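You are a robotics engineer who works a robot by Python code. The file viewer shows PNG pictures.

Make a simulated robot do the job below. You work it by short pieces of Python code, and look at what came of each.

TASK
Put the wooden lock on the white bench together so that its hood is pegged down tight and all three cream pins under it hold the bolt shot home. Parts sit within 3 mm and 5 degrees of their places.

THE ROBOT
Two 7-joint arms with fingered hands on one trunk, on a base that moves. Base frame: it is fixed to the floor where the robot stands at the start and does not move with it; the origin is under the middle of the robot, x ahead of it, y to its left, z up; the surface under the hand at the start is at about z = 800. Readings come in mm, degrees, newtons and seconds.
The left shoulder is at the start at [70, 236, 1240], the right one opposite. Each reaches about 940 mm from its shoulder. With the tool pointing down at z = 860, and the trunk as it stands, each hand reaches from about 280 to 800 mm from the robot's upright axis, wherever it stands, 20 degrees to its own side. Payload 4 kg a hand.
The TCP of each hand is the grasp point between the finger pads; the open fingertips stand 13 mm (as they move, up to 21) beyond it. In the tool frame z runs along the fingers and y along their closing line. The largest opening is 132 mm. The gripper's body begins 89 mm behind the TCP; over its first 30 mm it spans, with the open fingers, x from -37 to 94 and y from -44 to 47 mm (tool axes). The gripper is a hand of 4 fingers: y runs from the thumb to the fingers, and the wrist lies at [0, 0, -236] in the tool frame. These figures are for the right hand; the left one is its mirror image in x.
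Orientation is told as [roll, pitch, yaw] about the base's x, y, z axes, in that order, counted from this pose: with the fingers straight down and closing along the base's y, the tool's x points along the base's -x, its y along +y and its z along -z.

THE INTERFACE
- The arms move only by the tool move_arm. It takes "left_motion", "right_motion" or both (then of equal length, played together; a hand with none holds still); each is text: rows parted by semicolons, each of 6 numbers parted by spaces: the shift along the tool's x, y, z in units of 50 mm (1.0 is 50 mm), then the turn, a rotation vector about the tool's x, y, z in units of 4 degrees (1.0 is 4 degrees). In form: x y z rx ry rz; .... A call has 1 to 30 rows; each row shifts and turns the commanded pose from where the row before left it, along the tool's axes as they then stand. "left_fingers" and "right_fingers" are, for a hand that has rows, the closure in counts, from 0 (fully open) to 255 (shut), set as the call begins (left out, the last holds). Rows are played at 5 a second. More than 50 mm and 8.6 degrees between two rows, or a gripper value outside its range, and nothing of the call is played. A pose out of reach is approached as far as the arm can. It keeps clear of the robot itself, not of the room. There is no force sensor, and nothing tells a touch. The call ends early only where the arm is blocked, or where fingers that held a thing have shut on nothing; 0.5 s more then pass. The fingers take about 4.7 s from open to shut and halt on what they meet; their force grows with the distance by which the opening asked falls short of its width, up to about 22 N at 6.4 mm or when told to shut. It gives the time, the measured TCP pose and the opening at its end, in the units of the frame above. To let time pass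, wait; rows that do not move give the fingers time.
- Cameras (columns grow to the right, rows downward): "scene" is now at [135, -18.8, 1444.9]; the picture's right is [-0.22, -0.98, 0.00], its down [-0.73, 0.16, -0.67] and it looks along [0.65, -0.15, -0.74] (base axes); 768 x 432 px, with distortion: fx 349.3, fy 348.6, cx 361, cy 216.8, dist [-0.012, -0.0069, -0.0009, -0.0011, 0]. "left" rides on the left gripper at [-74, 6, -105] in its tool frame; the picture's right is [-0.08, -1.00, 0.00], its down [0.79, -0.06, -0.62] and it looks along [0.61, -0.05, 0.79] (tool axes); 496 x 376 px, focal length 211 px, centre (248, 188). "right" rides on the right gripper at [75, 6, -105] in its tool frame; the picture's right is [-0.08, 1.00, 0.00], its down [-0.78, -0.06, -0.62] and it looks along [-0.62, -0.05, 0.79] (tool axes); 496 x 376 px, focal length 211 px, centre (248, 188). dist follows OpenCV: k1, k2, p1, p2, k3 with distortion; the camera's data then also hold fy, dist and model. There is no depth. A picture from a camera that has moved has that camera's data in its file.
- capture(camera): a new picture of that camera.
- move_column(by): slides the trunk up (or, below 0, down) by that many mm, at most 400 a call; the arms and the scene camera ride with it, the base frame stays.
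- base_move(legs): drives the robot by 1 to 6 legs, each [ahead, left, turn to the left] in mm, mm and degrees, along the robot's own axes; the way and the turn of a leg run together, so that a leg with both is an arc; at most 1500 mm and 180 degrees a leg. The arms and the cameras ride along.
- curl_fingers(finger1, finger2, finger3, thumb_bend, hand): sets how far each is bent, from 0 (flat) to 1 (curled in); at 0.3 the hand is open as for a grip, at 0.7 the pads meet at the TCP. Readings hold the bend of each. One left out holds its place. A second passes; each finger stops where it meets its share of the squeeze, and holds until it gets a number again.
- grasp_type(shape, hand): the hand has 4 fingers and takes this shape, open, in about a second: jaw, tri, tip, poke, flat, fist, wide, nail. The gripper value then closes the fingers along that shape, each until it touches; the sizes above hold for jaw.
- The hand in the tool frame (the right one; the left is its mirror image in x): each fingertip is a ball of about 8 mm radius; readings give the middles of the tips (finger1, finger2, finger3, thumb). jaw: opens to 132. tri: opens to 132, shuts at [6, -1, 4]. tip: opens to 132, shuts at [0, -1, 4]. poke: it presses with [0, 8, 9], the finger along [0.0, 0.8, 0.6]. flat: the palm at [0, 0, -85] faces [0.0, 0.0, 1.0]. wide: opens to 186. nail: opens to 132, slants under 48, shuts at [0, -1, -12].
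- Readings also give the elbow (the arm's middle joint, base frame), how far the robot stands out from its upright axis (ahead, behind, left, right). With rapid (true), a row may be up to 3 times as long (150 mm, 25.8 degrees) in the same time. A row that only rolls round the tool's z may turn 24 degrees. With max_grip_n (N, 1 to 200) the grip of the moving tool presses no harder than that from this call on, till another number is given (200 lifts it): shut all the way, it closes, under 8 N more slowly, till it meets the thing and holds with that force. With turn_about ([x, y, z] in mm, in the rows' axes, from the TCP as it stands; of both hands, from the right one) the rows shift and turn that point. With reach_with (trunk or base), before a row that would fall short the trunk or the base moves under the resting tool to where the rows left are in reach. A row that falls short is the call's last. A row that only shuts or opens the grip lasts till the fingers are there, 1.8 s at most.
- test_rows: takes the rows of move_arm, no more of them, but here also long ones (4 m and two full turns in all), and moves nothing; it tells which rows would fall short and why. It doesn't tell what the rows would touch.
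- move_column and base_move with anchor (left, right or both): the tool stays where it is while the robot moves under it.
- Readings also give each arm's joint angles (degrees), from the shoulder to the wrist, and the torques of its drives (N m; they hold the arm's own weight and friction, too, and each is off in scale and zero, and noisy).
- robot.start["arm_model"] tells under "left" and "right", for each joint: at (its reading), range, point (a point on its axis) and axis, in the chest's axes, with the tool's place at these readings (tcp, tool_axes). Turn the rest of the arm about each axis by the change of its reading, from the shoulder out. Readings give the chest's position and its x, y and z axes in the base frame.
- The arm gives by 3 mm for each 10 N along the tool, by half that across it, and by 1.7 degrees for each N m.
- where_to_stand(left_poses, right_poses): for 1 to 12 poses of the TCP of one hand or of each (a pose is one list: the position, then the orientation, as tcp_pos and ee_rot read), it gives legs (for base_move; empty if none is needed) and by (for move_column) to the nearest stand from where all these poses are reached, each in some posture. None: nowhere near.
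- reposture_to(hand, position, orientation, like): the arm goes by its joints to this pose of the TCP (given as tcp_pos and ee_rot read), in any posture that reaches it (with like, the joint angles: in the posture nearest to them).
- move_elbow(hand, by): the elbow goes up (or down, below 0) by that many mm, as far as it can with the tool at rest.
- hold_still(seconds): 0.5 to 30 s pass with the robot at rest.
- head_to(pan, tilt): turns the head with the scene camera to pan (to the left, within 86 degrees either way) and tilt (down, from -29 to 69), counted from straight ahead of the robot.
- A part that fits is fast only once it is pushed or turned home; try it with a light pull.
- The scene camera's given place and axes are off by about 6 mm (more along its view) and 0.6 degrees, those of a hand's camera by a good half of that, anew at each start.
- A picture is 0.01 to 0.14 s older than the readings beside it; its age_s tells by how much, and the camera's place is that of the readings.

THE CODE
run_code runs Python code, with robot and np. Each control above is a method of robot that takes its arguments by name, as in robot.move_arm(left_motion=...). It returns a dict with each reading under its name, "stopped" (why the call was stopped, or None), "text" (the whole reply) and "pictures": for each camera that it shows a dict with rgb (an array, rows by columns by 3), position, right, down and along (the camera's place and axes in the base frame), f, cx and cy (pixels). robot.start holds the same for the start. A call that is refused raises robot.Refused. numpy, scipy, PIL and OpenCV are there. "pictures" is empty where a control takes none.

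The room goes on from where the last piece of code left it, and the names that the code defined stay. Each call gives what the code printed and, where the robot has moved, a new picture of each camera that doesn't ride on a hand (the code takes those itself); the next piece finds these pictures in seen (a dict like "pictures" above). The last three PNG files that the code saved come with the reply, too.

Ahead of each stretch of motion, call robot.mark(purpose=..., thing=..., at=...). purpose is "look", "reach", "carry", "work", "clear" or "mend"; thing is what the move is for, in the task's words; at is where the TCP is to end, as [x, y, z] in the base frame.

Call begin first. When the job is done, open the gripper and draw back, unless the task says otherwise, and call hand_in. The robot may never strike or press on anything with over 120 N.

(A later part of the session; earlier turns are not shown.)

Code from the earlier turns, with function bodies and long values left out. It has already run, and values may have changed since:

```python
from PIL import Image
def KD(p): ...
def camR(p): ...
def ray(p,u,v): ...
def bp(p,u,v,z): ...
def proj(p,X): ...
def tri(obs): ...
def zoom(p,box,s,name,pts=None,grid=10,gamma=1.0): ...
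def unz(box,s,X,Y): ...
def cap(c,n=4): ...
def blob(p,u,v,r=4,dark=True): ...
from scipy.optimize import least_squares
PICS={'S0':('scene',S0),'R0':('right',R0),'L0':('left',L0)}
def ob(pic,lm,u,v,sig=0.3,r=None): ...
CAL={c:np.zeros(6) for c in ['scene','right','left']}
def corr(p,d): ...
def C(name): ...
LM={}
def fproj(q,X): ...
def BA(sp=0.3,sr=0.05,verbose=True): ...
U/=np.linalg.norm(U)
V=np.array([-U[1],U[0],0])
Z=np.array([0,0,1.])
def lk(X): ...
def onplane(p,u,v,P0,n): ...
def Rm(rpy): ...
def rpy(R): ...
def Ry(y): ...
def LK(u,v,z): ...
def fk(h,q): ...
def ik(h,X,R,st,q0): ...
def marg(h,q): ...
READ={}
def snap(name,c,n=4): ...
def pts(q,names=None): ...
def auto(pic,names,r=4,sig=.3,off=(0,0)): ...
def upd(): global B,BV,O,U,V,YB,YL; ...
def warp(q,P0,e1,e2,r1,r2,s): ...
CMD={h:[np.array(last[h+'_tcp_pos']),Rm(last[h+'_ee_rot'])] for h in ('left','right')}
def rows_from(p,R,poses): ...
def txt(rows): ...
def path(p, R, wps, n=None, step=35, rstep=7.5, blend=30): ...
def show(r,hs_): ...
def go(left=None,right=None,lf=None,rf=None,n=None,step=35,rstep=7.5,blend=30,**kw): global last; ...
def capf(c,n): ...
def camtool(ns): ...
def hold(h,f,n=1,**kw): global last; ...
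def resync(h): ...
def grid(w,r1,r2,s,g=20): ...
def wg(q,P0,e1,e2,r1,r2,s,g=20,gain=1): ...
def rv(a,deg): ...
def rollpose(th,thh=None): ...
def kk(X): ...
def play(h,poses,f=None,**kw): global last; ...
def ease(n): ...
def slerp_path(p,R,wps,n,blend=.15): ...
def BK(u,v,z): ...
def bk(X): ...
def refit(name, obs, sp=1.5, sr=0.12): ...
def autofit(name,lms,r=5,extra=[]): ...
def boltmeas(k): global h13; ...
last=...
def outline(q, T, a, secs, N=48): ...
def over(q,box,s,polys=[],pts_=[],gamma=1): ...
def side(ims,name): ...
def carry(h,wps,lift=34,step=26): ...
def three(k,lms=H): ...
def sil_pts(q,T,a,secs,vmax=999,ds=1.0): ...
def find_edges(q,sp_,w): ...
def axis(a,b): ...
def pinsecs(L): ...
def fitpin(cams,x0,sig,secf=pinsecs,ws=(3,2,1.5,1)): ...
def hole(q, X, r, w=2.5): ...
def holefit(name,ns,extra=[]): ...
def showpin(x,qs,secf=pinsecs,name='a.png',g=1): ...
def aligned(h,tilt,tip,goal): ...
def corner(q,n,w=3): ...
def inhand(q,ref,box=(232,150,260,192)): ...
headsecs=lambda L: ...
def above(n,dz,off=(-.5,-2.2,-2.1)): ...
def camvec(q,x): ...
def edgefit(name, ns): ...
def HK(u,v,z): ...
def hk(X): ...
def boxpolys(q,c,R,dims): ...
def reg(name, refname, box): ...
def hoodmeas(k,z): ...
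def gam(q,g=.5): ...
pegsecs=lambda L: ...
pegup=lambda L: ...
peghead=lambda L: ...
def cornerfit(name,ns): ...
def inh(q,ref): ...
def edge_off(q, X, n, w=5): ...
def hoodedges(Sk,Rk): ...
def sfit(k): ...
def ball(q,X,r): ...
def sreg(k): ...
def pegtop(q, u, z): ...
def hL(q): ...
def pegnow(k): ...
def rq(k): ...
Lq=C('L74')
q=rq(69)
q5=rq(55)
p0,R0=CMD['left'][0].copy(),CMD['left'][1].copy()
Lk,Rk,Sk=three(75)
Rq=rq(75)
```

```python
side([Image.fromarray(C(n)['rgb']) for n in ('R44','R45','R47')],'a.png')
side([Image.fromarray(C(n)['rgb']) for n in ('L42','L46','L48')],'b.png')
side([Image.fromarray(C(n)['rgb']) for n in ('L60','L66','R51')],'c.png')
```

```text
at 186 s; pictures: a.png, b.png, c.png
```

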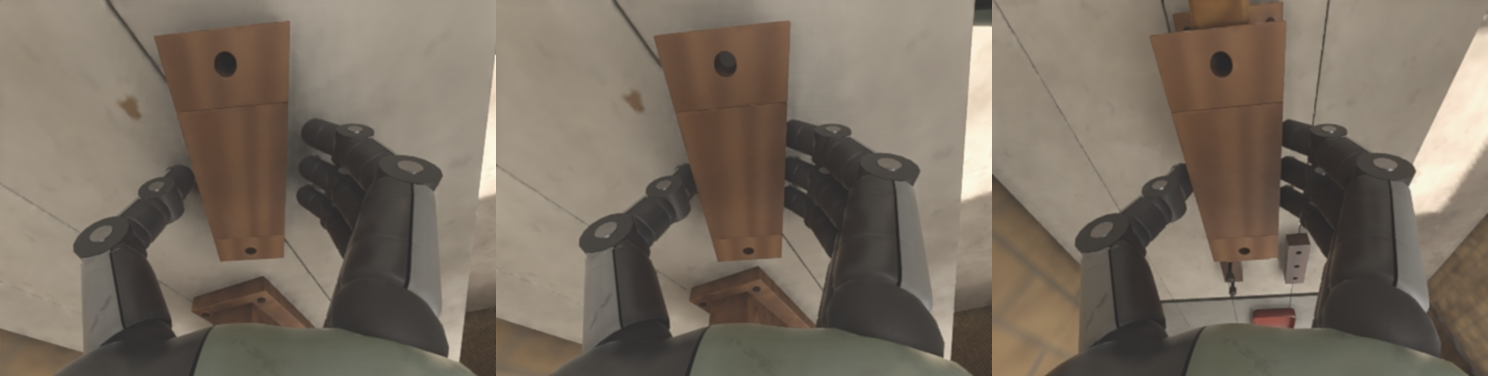

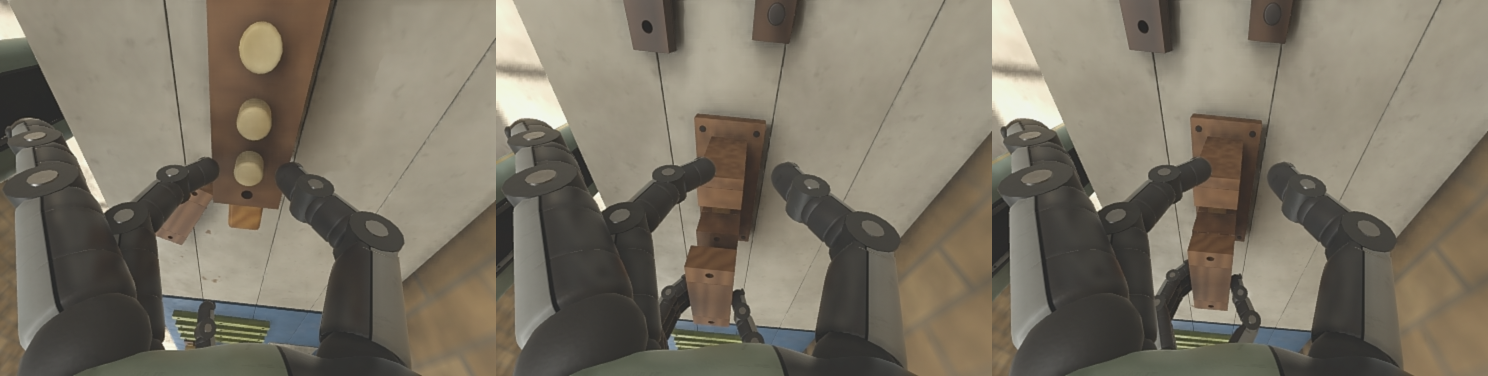

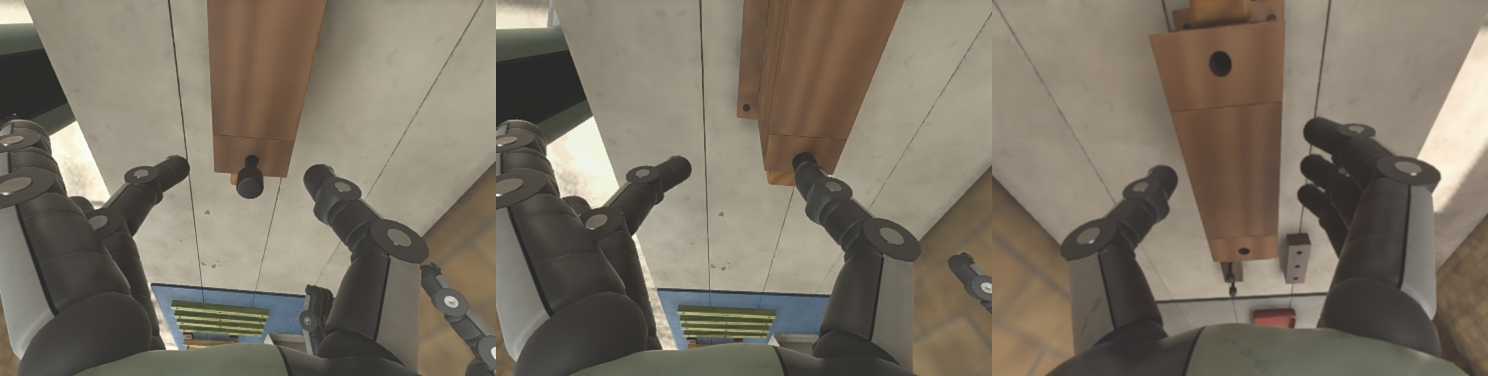

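```python
def stretch(q,box,s,lo,hi,polys=[]):
    q2=dict(q);q2['rgb']=np.clip((q['rgb'].astype(float)-lo)/(hi-lo)*255,0,255).astype(np.uint8);return over(q2,box,s,polys)
side([stretch(C(n),(212,44,248,84),10,10,100) for n in ('R44','R45','R46','R51')],'a.png')
ims=[]
for n in ('L23','L24','L26','L27','L31','L38'):
    q=C(n);c=proj(q,LK(62.85,0,935.3))[0];print(n,c,lk(q['position']))
    if 15<c[0]<480 and 15<c[1]<360: ims.append(stretch(q,(c[0]-15,c[1]-15,c[0]+15,c[1]+15),10,10,130))
side(ims,'b.png')
side([stretch(C(n),b,14,15,110) for n,b in (('L73',(235,135,263,175)),('L74',(235,137,263,177)),('L75',(227,137,255,177)))],'c.png')
```

```text
L23 [252.2  87.1] [ 104.6    7.7 1119. ]
L24 [255.7  88.7] [ 106.7    0.6 1107.4]
L26 [251.6 109.1] [ 104.8   -0.7 1056.4]
L27 [251.5 113.3] [ 105.8   -0.5 1052.8]
L31 [258.   39.2] [  72.2    0.3 1103.5]
L38 [266.6 -28.7] [  43.5   -3.1 1107.7]
at 186 s; pictures: a.png, b.png, c.png
```

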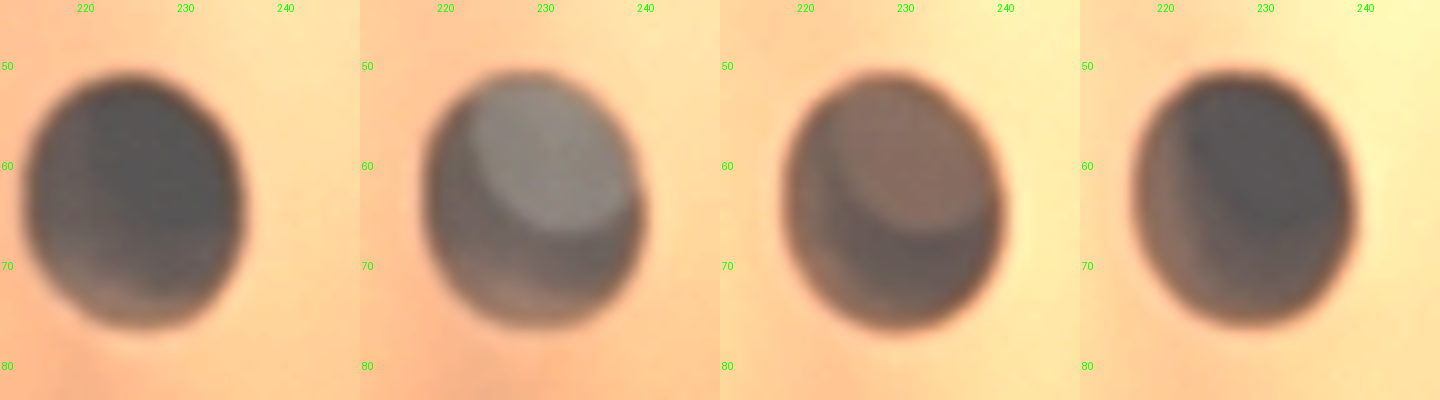

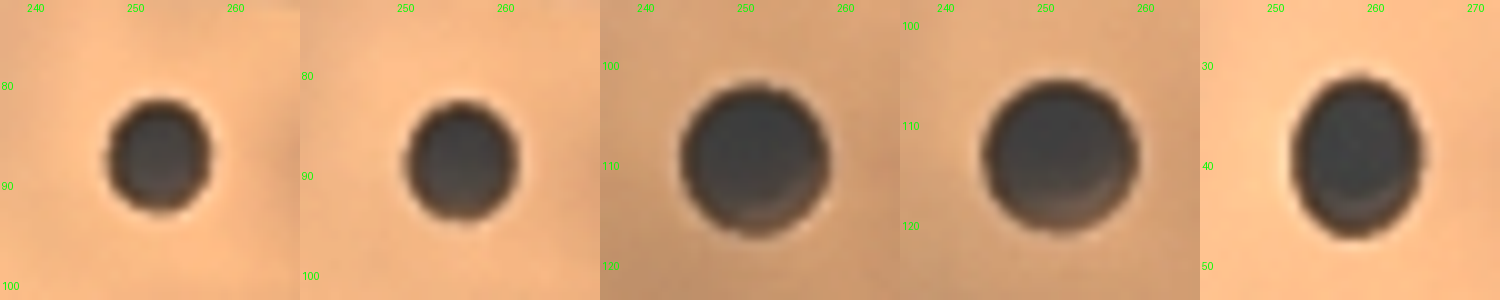

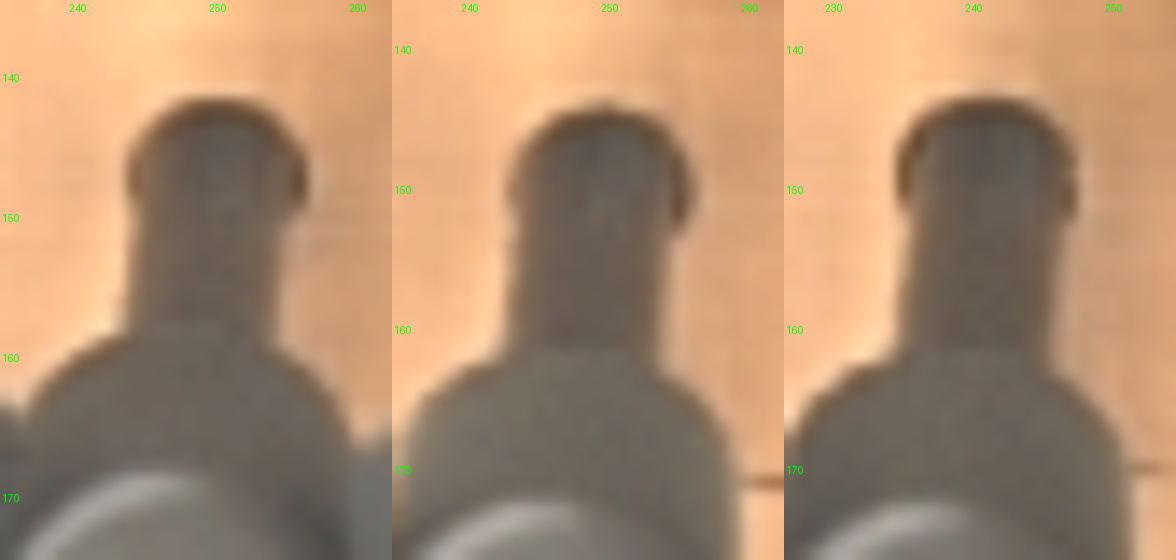

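```python
side([stretch(C(n),(246,246,266,274),16,20,130) for n in ('S71','S72','S74','S75')],'a.png')
side([stretch(rq(k),(226,248,246,284),16,20,130) for k in (69,72,74,75)],'b.png')
```

```text
at 186 s; pictures: a.png, b.png
```

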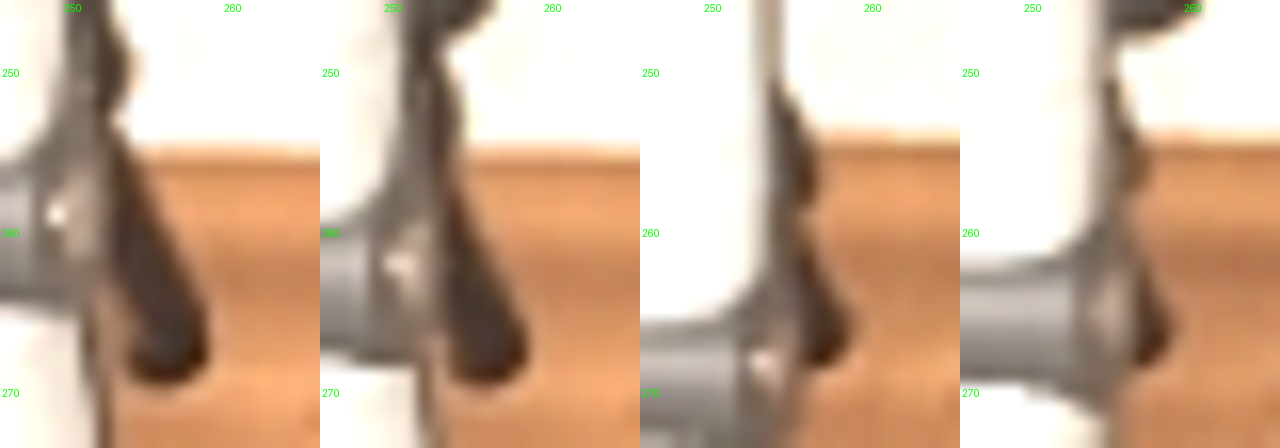

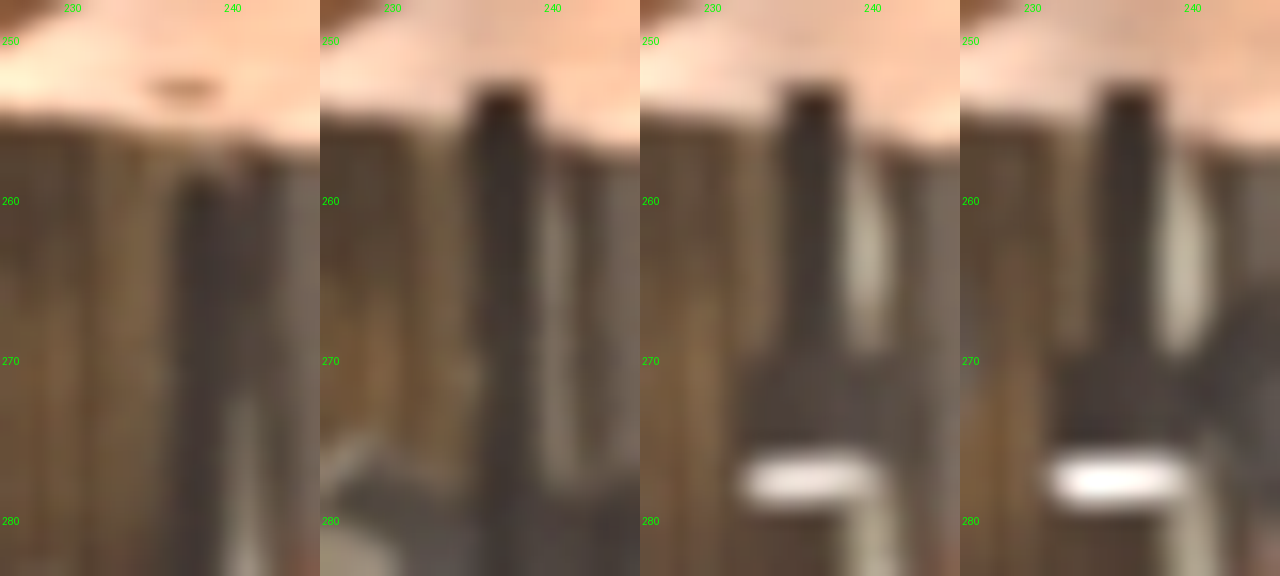

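```python
def hoodfit(name,verbose=True):
    # camera pose relative to the hood's top face (hood taken as nominal)
    c,p=PICS[name];d=np.zeros(7)
    E=[(u,s,'v') for u in np.arange(-70,72,6.) for s in (1,-1)]+[(s,v,'u') for v in np.arange(-22,23,4.) for s in (1,-1) if not(s<0 and abs(v)<12)]
    def X_(e,w): return LK(e[0],e[1]*w,962.45) if e[2]=='v' else LK(e[0]*75,e[1],962.45)
    for w in (5,3,2.5):
        q=corr(p,CAL[c]+d[:6]);obs=[]
        for e in E:
            n=V if e[2]=='v' else U;X=X_(e,26+d[6]);uv=fproj(q,X[None])[0]
            if not(8<uv[0]<488 and 8<uv[1]<368):continue
            pa=q['rgb'][int(uv[1])-4:int(uv[1])+5,int(uv[0])-4:int(uv[0])+5].astype(float)
            if pa[...,0].min()<62: continue
            obs.append((e,fproj(q,(X+n*edge_off(q,X,n,w))[None])[0]))
        def f(y):
            q=corr(p,CAL[c]+y[:6]);r=[]
            for e,uv in obs:
                l=lk(bp(q,*uv,962.45));r.append((l[1]-e[1]*(26+y[6]) if e[2]=='v' else l[0]-e[0]*75)/.25)
            return np.r_[r,y/np.array([1.5]*3+[.12]*3+[.6])]
        s=least_squares(f,d,loss='soft_l1');d=s.x
    if verbose:print(name,np.round(d,2).tolist(),len(obs),'rms %.2f'%(.25*np.sqrt(np.mean(s.fun[:-7]**2))))
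    return corr(p,CAL[c]+d[:6])
off=np.array([237.0,253.0])-proj(rq(69),LK(63.2,1.7,962.45))[0];print('off',off)
def rql(k):
    q=rq(k);q['cx']+=off[0];q['cy']+=off[1];return q
ims=[]
for k,rp in ((74,(236.0,277.45)),(75,(235.3,277.45))):
    q=hoodfit('L%d'%k)
    z=lk(least_squares(lambda y:proj(rql(k),LK(62.85,y[0],y[1]))[0]-rp,[0,1000]).x@np.array([[0,0,0],[0,0,1.]])+LK(0,0,0))[2];print('z',z)
    x,t=fitpin([(q,999)],np.array([62.85,0,z,0,0,12]),np.array([3,3,.2,2,2,.3]),peghead)
    x2,t=fitpin([(q,999)],np.array([62.85,0,z,0,0,12]),np.array([3,3,5,2,2,.3]),peghead)
    print('right cam sees it at',proj(rql(k),LK(*x[:3])+.3*V),rp)
    ims.append(over(q,(215,130,270,200),11,outline(q,LK(*x[:3]),axis(*x[3:5]),peghead(12))+outline(q,LK(62.85,0,962.45),-Z,[(0,4.4,0,4.4)]),gamma=.6))
side(ims,'a.png')
```

```text
off [-0.2  0.4]
L74 [-1.87, -0.08, -0.54, -0.07, 0.1, -0.09, 0.25] 62 rms 0.35
z 1003.0483768946768
top [  64.28    1.23 1003.03] tilt [-2.31 -0.55] L 11.5 sd [0.31 0.07 0.19 2.43 0.61 0.33] tip [ 63.82   1.12 991.58] n [95] rms 0.16
top [  64.1     1.23 1002.83] tilt [-2.13 -0.58] L 11.5 sd [0.61 0.07 0.56 2.47 0.62 0.36] tip [ 63.67   1.12 991.32] n [95] rms 0.16
right cam sees it at [[236.6 277.7]] (236.0, 277.45)
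L75 [-1.49, 0.13, -1.09, -0.01, 0.05, -0.03, -0.18] 56 rms 0.26
z 1003.1235953968163
top [  64.01   -0.95 1003.26] tilt [-0.5   1.34] L 11.6 sd [0.3  0.08 0.25 1.73 0.68 0.27] tip [ 63.91  -0.68 991.68] n [93] rms 0.25
top [  65.26   -1.02 1004.59] tilt [-1.3   1.54] L 11.0 sd [0.61 0.08 0.61 2.09 0.7  0.37] tip [ 65.01  -0.72 993.57] n [93] rms 0.25
right cam sees it at [[235.6 277.7]] (235.3, 277.45)
at 186 s; pictures: a.png
```

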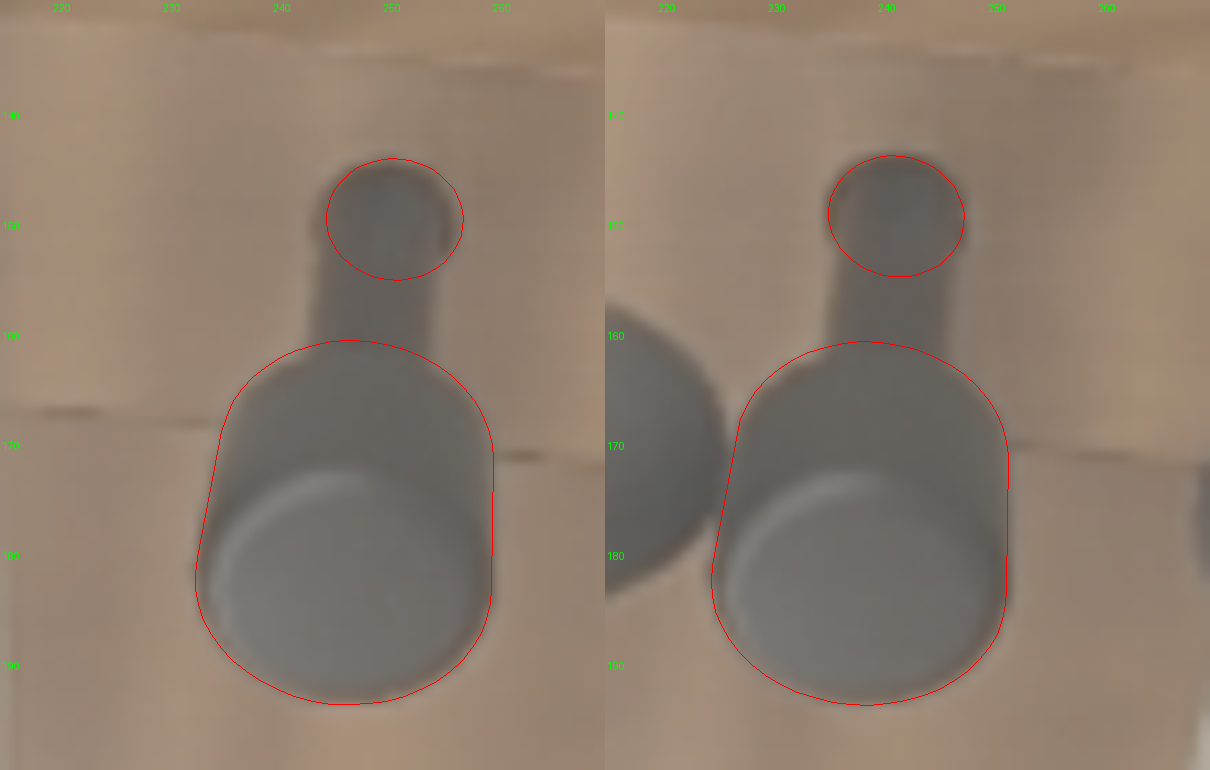

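```python
print(READ['L58']['stopped']);print(READ['L58']['text'][:900])
for k in (57,59,60,62):
    try:
        q=hoodfit('L%d'%k);r=rq(k)
        z0={57:1018,59:1001.5,60:994,62:994}[k]
        x,t=fitpin([(q,999),(r,999)],np.array([-62.85,0,z0,0,0,12]),np.array([3,3,2,2,2,.3]),peghead)
    except Exception as e: print(k,e)
side([stretch(rq(k),(268,222,300,280),11,20,170) for k in (57,59,60,62)],'a.png')
for k in (55,56,57,58,60,69,70,72,73,74,75): print(k,READ['L%d'%k]['left_joint torques'],READ['L%d'%k]['left_fingertips'][1],READ['L%d'%k]['left_fingertips'][3])
```

```text
None
time_s: 150.2
left_tcp_pos: [617.9, -123.8, 983.7]
left_ee_rot: [2.5, 1.1, 69.1]
left_finger_gap: 9.9
left_shape: tip
left_bend: [0.23, 0.7, 0.23, 0.66]
left_fingertips: [[-23.2, 81.6, 1.8], [0.1, 7.7, 4.0], [22.9, 81.9, 2.1], [0.4, -13.7, 1.3]]
left_joint angles: [115.7, 4.5, -110.3, 99.9, -66.9, 24.6, -8.5]
left_joint torques: [28.37, 3.46, 7.59, -2.4, 0.24, -0.1, 0.03]
left_elbow: [583.2, 156.3, 1380.9]
right_tcp_pos: [693.9, -275.8, 987.6]
right_ee_rot: [-0.2, -20.0, 105.3]
right_finger_gap: 77.2
right_shape: jaw
right_bend: [0.47, 0.46, 0.46, 0.47]
right_fingertips: [[22.9, 48.0, 4.9], [0.3, 47.3, 5.3], [-22.9, 47.0, 5.5], [-0.1, -47.7, 4.3]]
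right_joint angles: [118.3, 37.4, -126.2, 94.2, -57.2, 37.0, -52.5]
right_joint torques: [18.86, -3.0, 9.09, -2.85, 0.4, 0.2, -0.17]
right_elbow: [450.5, -493.9, 1363.6]
left joints allow a turn about the tool's z of: [180.0, -180.0]
trunk trav
L57 [-0.05, 0.88, 1.41, -0.05, -0.24, 0.17, 1.22] 26 rms 0.50
top [ -62.15    0.94 1017.91] tilt [-2.87 -0.85] L 11.2 sd [0.35 0.1  0.21 2.36 0.92 0.31] tip [ -62.71    0.78 1006.74] n [78, 32] rms 0.36
L59 [-1.57, 0.06, -0.21, 0.01, -0.48, 0.73, -0.38] 27 rms 0.17
top [ -61.57    1.81 1000.49] tilt [-6.36  0.02] L 11.9 sd [0.37 0.07 0.19 2.42 0.74 0.26] tip [-62.88   1.81 988.7 ] n [83, 35] rms 0.28
L60 [-0.76, -0.82, -0.28, 0.03, -0.62, 0.58, -0.45] 35 rms 0.17
top [-61.14   0.39 993.85] tilt [-3.93 -0.11] L 11.3 sd [0.32 0.07 0.18 2.57 0.62 0.32] tip [-61.92   0.37 982.55] n [92, 37] rms 0.34
L62 [0.82, 0.58, -0.37, -0.05, -0.07, 0.27, -0.28] 29 rms 0.11
top [-61.83   0.24 993.02] tilt [-3.07 -0.73] L 11.0 sd [0.21 0.06 0.12 1.29 0.55 0.11] tip [-62.42   0.1  982.06] n [133, 39] rms 0.38
55 [28.63, 4.81, 7.12, -2.66, 0.15, 0.12, 0.0] [-0.3, 11.9, 4.9] [0.1, -16.7, 2.9]
56 [27.41, 4.61, 7.47, -2.35, 0.26, -0.02, 0.09] [-0.3, 11.9, 4.9] [0.1, -16.7, 2.9]
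57 [27.85, 4.26, 7.33, -2.76, 0.23, 0.01, -0.02] [-0.3, 11.9, 4.9] [0.1, -16.7, 2.9]
58 [28.37, 3.46, 7.59, -2.4, 0.24, -0.1, 0.03] [0.1, 7.7, 4.0] [0.4, -13.7, 1.3]
60 [28.38, 3.43, 7.47, -2.57, 0.22, 0.09, 0.01] [0.3, 42.6, 5.2] [-0.9, -43.1, 4.7]
69 [27.42, 1.28, 7.21, -2.2, 0.26, 0.02, 0.03] [0.2, 12.8, 5.3] [-0.2, -17.4, 3.8]
70 [28.59, 0.23, 7.14, -2.85, 0.2, 0.01, 0.05] [0.2, 12.8, 5.3] [0.4, -15.5, 3.3]
72 [27.96, 1.27, 7.12, -2.92, 0.2, 0.23, 0.01] [0.2, 12.8, 5.3] [0.4, -15.5, 3.3]
73 [25.77, 0.24, 6.47, -2.51, 0.19, 0.08, 0.02] [0.2, 12.8, 5.3] [0.4, -15.5, 3.3]
74 [28.8, 0.47, 7.32, -2.46, 0.2, 0.07, 0.01] [0.3, 39.0, 4.9] [0.0, -41.2, 3.8]
75 [28.53, 1.08, 7.54, -2.14, 0.15, 0.02, 0.02] [0.6, 21.0, 5.1] [-0.3, -23.3, 3.4]
at 186 s; pictures: a.png
```

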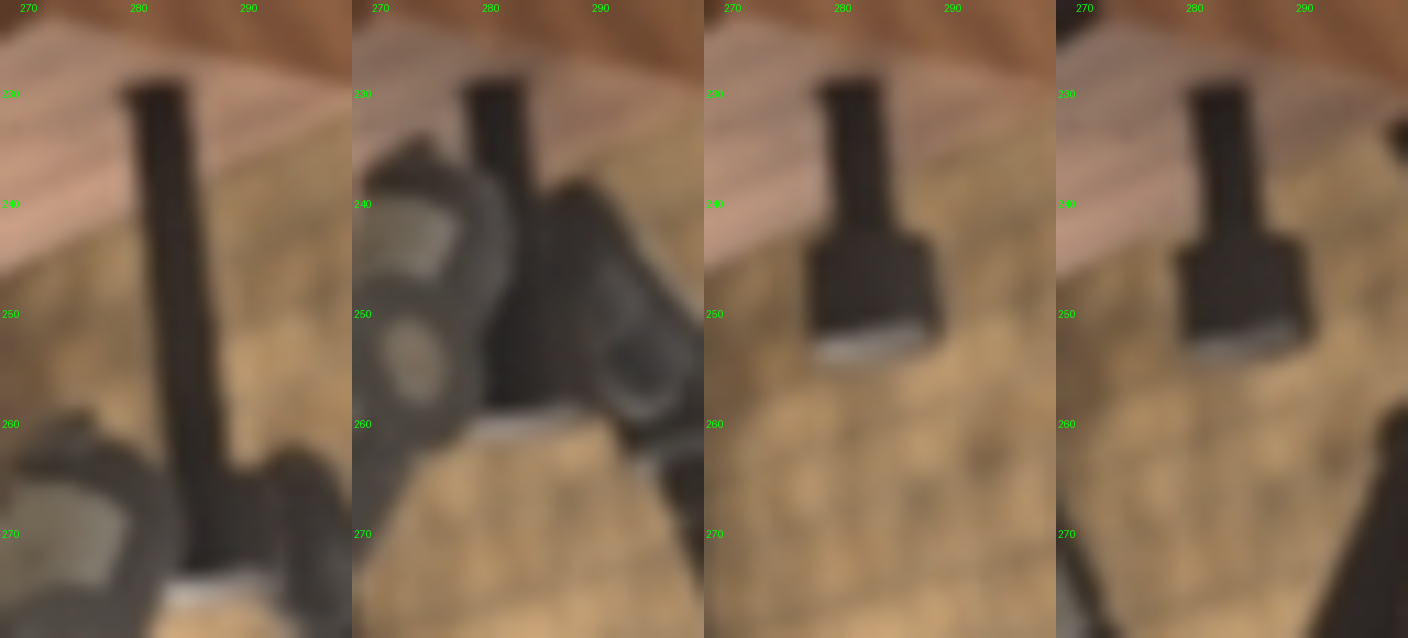

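```python
RP=Rm([0.6,0,YL])
l0=lk(CMD['left'][0]);print(l0)
tgt=LK(62.9,36.5,1020.5)
robot.mark(purpose="reach",thing="second peg",at=[float(x) for x in tgt])
go(left=[(LK(62.9,0,1014),Rm([2,.6,YL])),(LK(62.9,16,1024),Rm([1.2,.3,YL])),(tgt,RP)],lf=133,n=9,blend=8)
print(last['left_fingertips'],last['left_joint torques'])
Lk,Rk,Sk=three(76)
Rq=rql(76)
side([over(Lk,(200,90,350,220),6,gamma=.7)],'a.png')
side([over(Sk,(225,225,290,300),8,gamma=.8),over(Rq,(210,240,270,315),8,gamma=.7)],'b.png')
```

```text
[ 62.9 -10.7 996.4]
t 187.9 stopped None chest [172.0, -31.8, 1239.3]
left tcp [624.0, 5.4, 1020.0] [0.8, 0.0, 69.0] cmd [ 627.4    6.2 1020.5] [ 0.6  0.  69. ] gap 62.1 q [123.8, 24.4, -113.3, 117.3, -68.8, 23.9, -13.3]
[[-23.0, 100.8, -10.6], [-0.8, 38.9, 6.1], [22.9, 101.0, -10.2], [0.6, -41.5, 3.9]] [25.32, 0.42, 7.36, -2.39, 0.23, -0.09, 0.09]
at 188 s; pictures: scene, a.png, b.png
```

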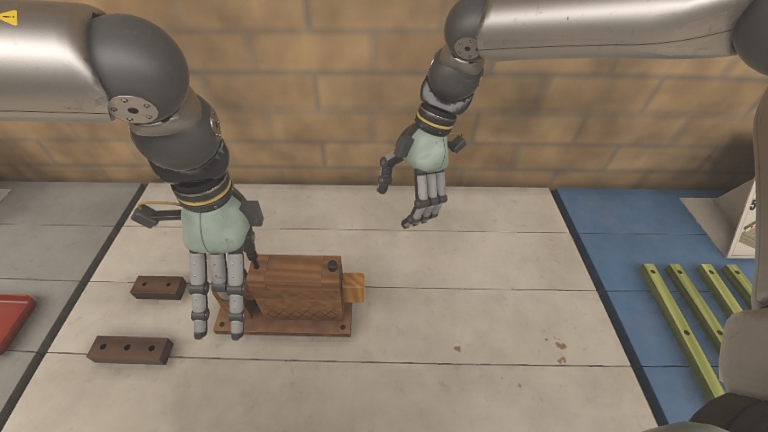

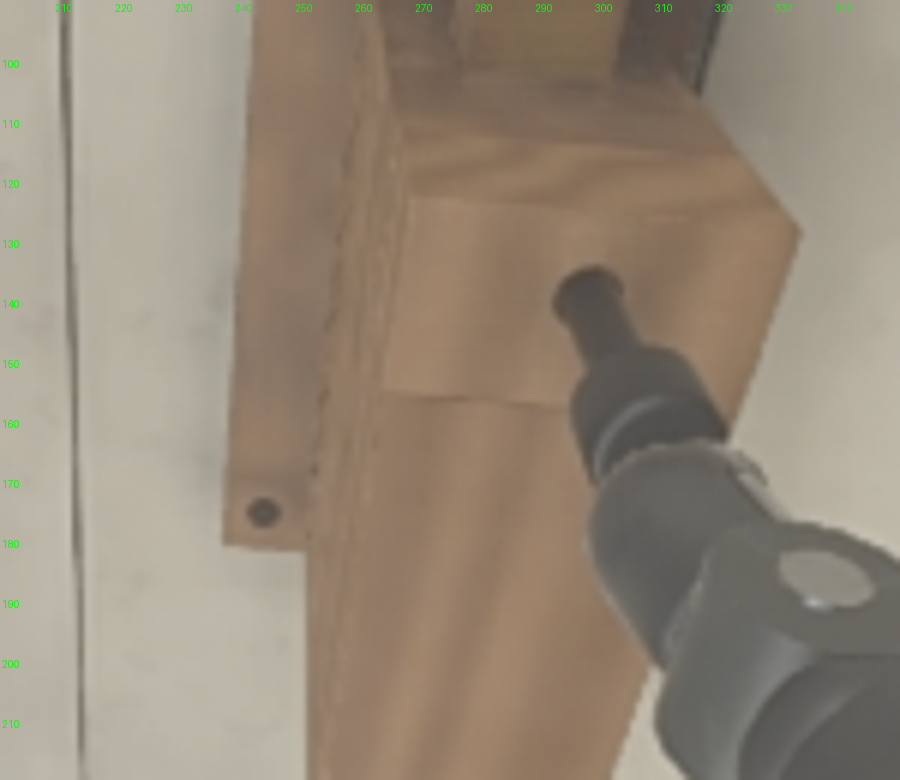

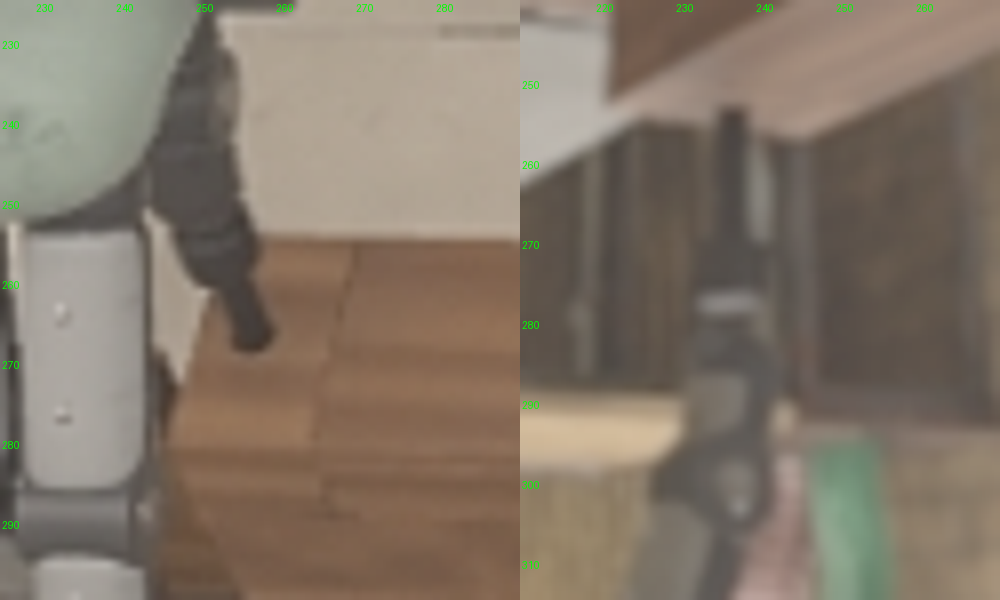

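```python
robot.mark(purpose="work",thing="second peg",at=[float(x) for x in LK(62.9,38,980)])
play('left',[(LK(62.9,v,z),Rm([r,0,YL])) for v,z,r in ((36.5,1018.5,.6),(36.5,1016.2,.6),(36.9,1014.5,.75),(37.4,1013,.9),(37.8,1011.8,1.05),(38,1010.8,1.1))])
print(last['left_joint torques'],lk(np.array(last['left_tcp_pos'])))
Lk,Rk,Sk=three(77)
Rq=rql(77)
side([over(C('L76'),(240,90,350,220),6,gamma=.7),over(Lk,(240,90,350,220),6,gamma=.7)],'a.png')
side([over(Sk,(225,225,290,300),8,gamma=.8),over(rql(76),(215,240,260,315),8,gamma=.7),over(Rq,(215,240,260,315),8,gamma=.7)],'b.png')
```

```text
t 189.2 stopped None chest [171.8, -31.7, 1239.3]
left tcp [622.3, 7.0, 1010.9] [0.7, 0.0, 68.9] cmd [ 626.     6.8 1010.8] [ 1.1  0.  69. ] gap 63.1 q [122.9, 24.6, -113.7, 117.8, -68.3, 22.5, -13.0]
[[-23.0, 100.8, -10.6], [-0.8, 38.9, 6.1], [22.9, 101.0, -10.2], [-0.2, -42.5, 4.1]]
[23.14, -0.04, 5.86, -1.89, 0.04, 0.39, 0.03] [  61.8   41.5 1010.9]
at 189 s; pictures: scene, a.png, b.png
```

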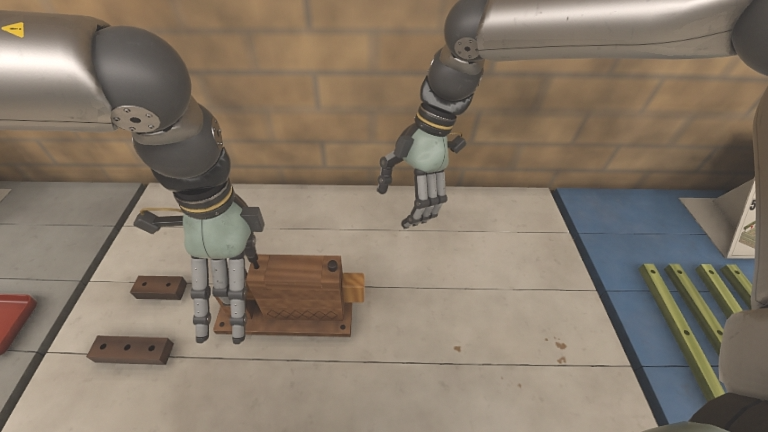

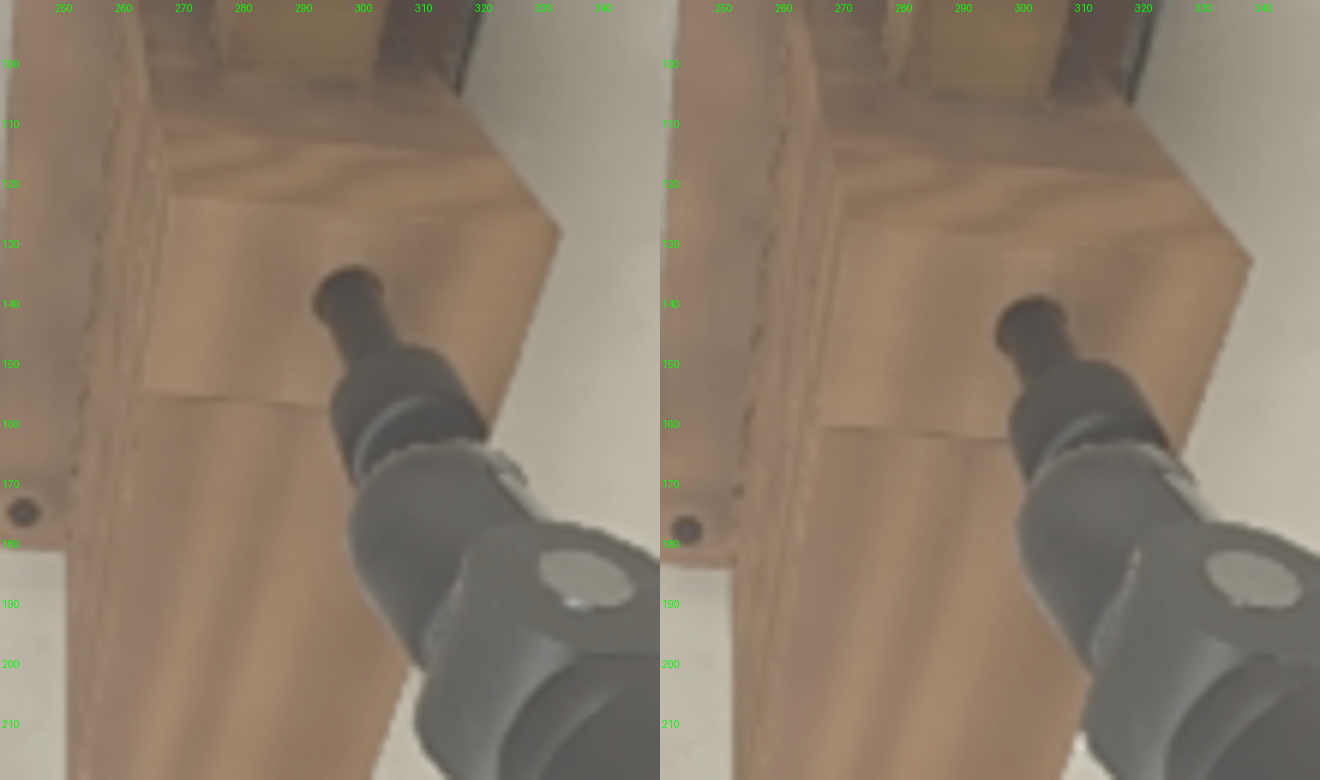

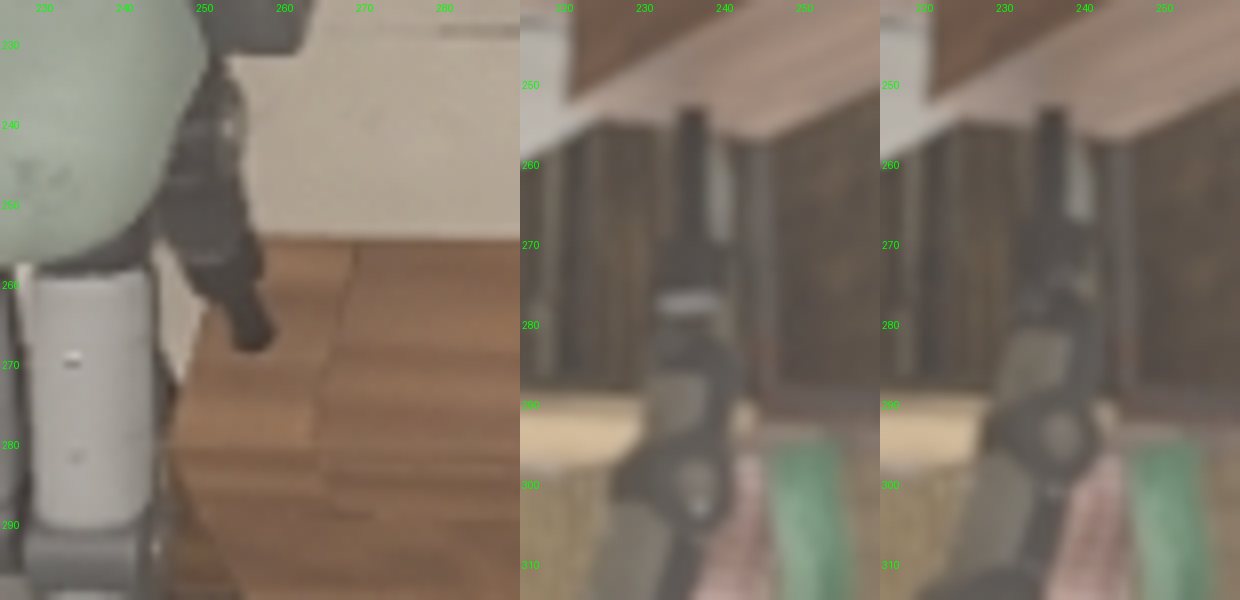

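```python
z0=1010.8;z1=984.0
play('left',[(LK(62.9,38+.7*s,z0+(z1-z0)*s),Rm([1.1+.3*s,0,YL])) for s in ease(11)])
print(last['left_joint torques'],lk(np.array(last['left_tcp_pos'])))
Lk,Rk,Sk=three(78)
Rq=rql(78)
side([over(C('L77'),(240,90,350,220),6,gamma=.7),over(Lk,(240,90,350,220),6,gamma=.7)],'a.png')
side([over(Sk,(225,225,290,300),8,gamma=.8),over(Rq,(212,215,305,290),8,outline(Rq,LK(62.85,0,974),-Z,peghead(11.5)),gamma=.7)],'b.png')
```

```text
t 191.6 stopped None chest [172.3, -32.7, 1239.6]
left tcp [622.7, 6.3, 987.9] [0.2, 0.0, 68.9] cmd [625.3   7.  984. ] [ 1.4  0.  69. ] gap 62.6 q [120.2, 24.3, -114.8, 118.0, -67.1, 18.9, -12.6]
[[-23.0, 100.8, -10.6], [-0.8, 38.9, 6.1], [22.9, 101.0, -10.2], [0.6, -41.4, 3.6]]
[18.36, -0.55, 3.92, -0.4, 0.19, 0.49, 0.1] [ 61.3  40.9 987.9]
at 192 s; pictures: scene, a.png, b.png
```

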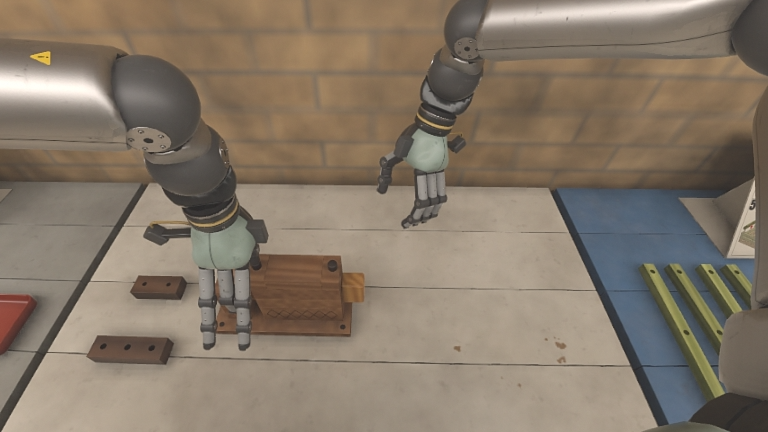

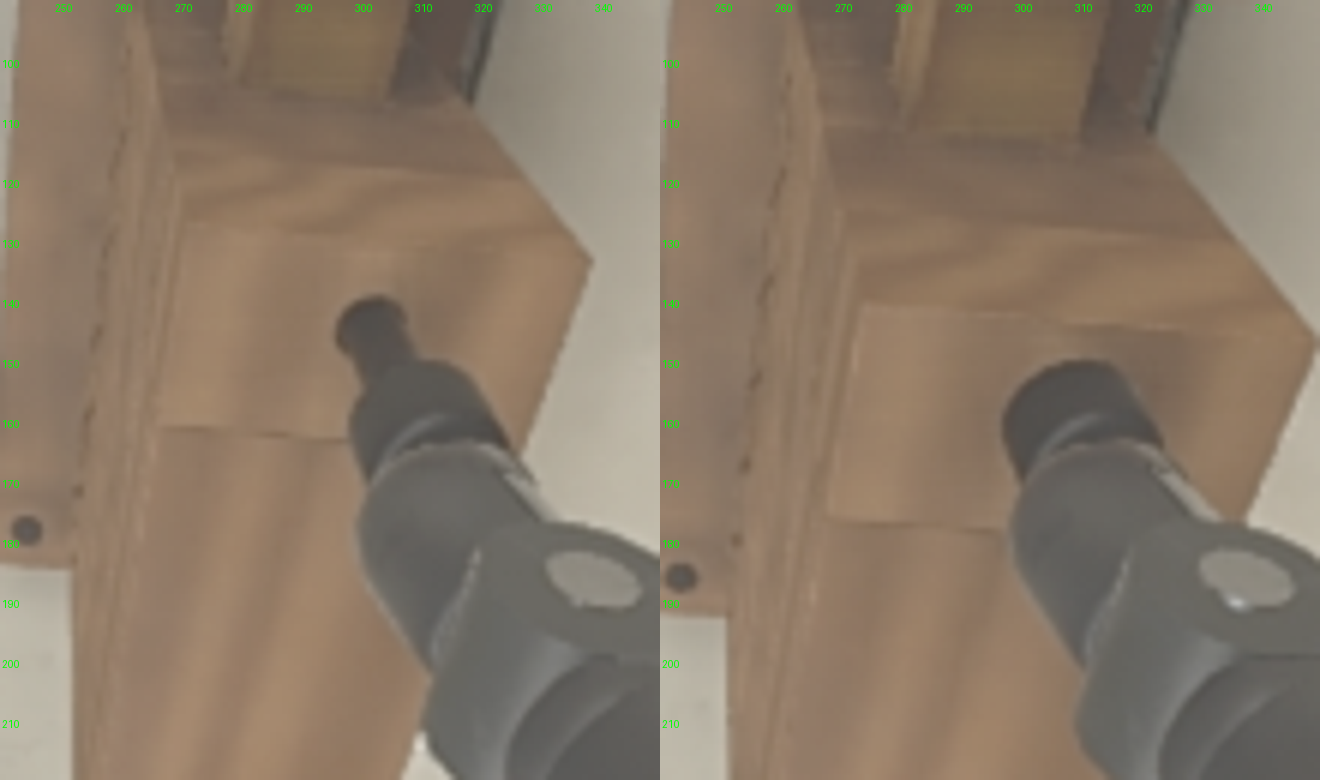

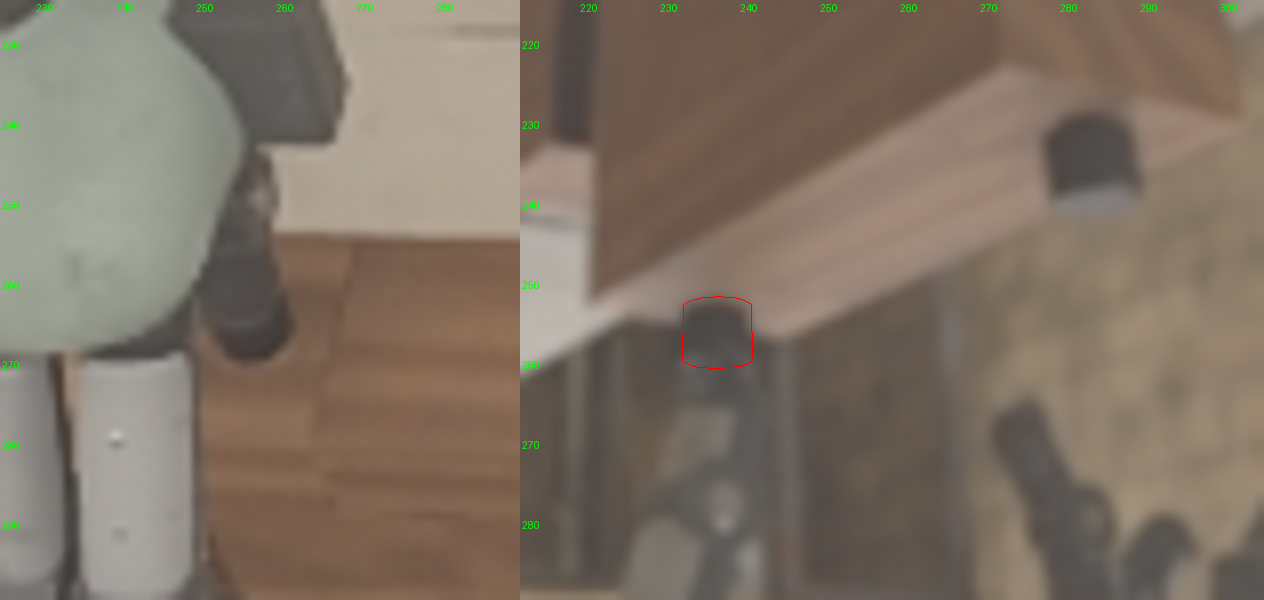

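```python
play('left',[(LK(62.9,38.7+1.3*s,984-4.5*s),Rm([1.4+.5*s,0,YL])) for s in (.3,.6,.85,1,1)])
print(last['left_joint torques'],lk(np.array(last['left_tcp_pos'])))
Lk,Rk,Sk=three(79)
Rq=rql(79)
side([over(C('L78'),(260,120,360,200),7,gamma=.7),over(Lk,(260,120,360,200),7,gamma=.7)],'a.png')
side([stretch(rql(k),(222,243,252,285),16,20,170) for k in (78,79)],'b.png')
```

```text
t 192.7 stopped None chest [171.3, -31.7, 1239.8]
left tcp [621.8, 5.1, 987.4] [-0.3, 0.1, 69.2] cmd [624.1   7.5 979.5] [ 1.9  0.  69. ] gap 62.4 q [120.6, 24.2, -115.5, 118.2, -66.1, 18.6, -12.1]
[[-23.0, 100.8, -10.6], [-0.8, 38.9, 6.1], [22.9, 101.0, -10.2], [0.3, -41.1, 2.6]]
[12.68, -2.4, 2.34, 0.83, 0.33, 1.07, 0.06] [ 59.8  41.3 987.4]
at 193 s; pictures: scene, a.png, b.png
```

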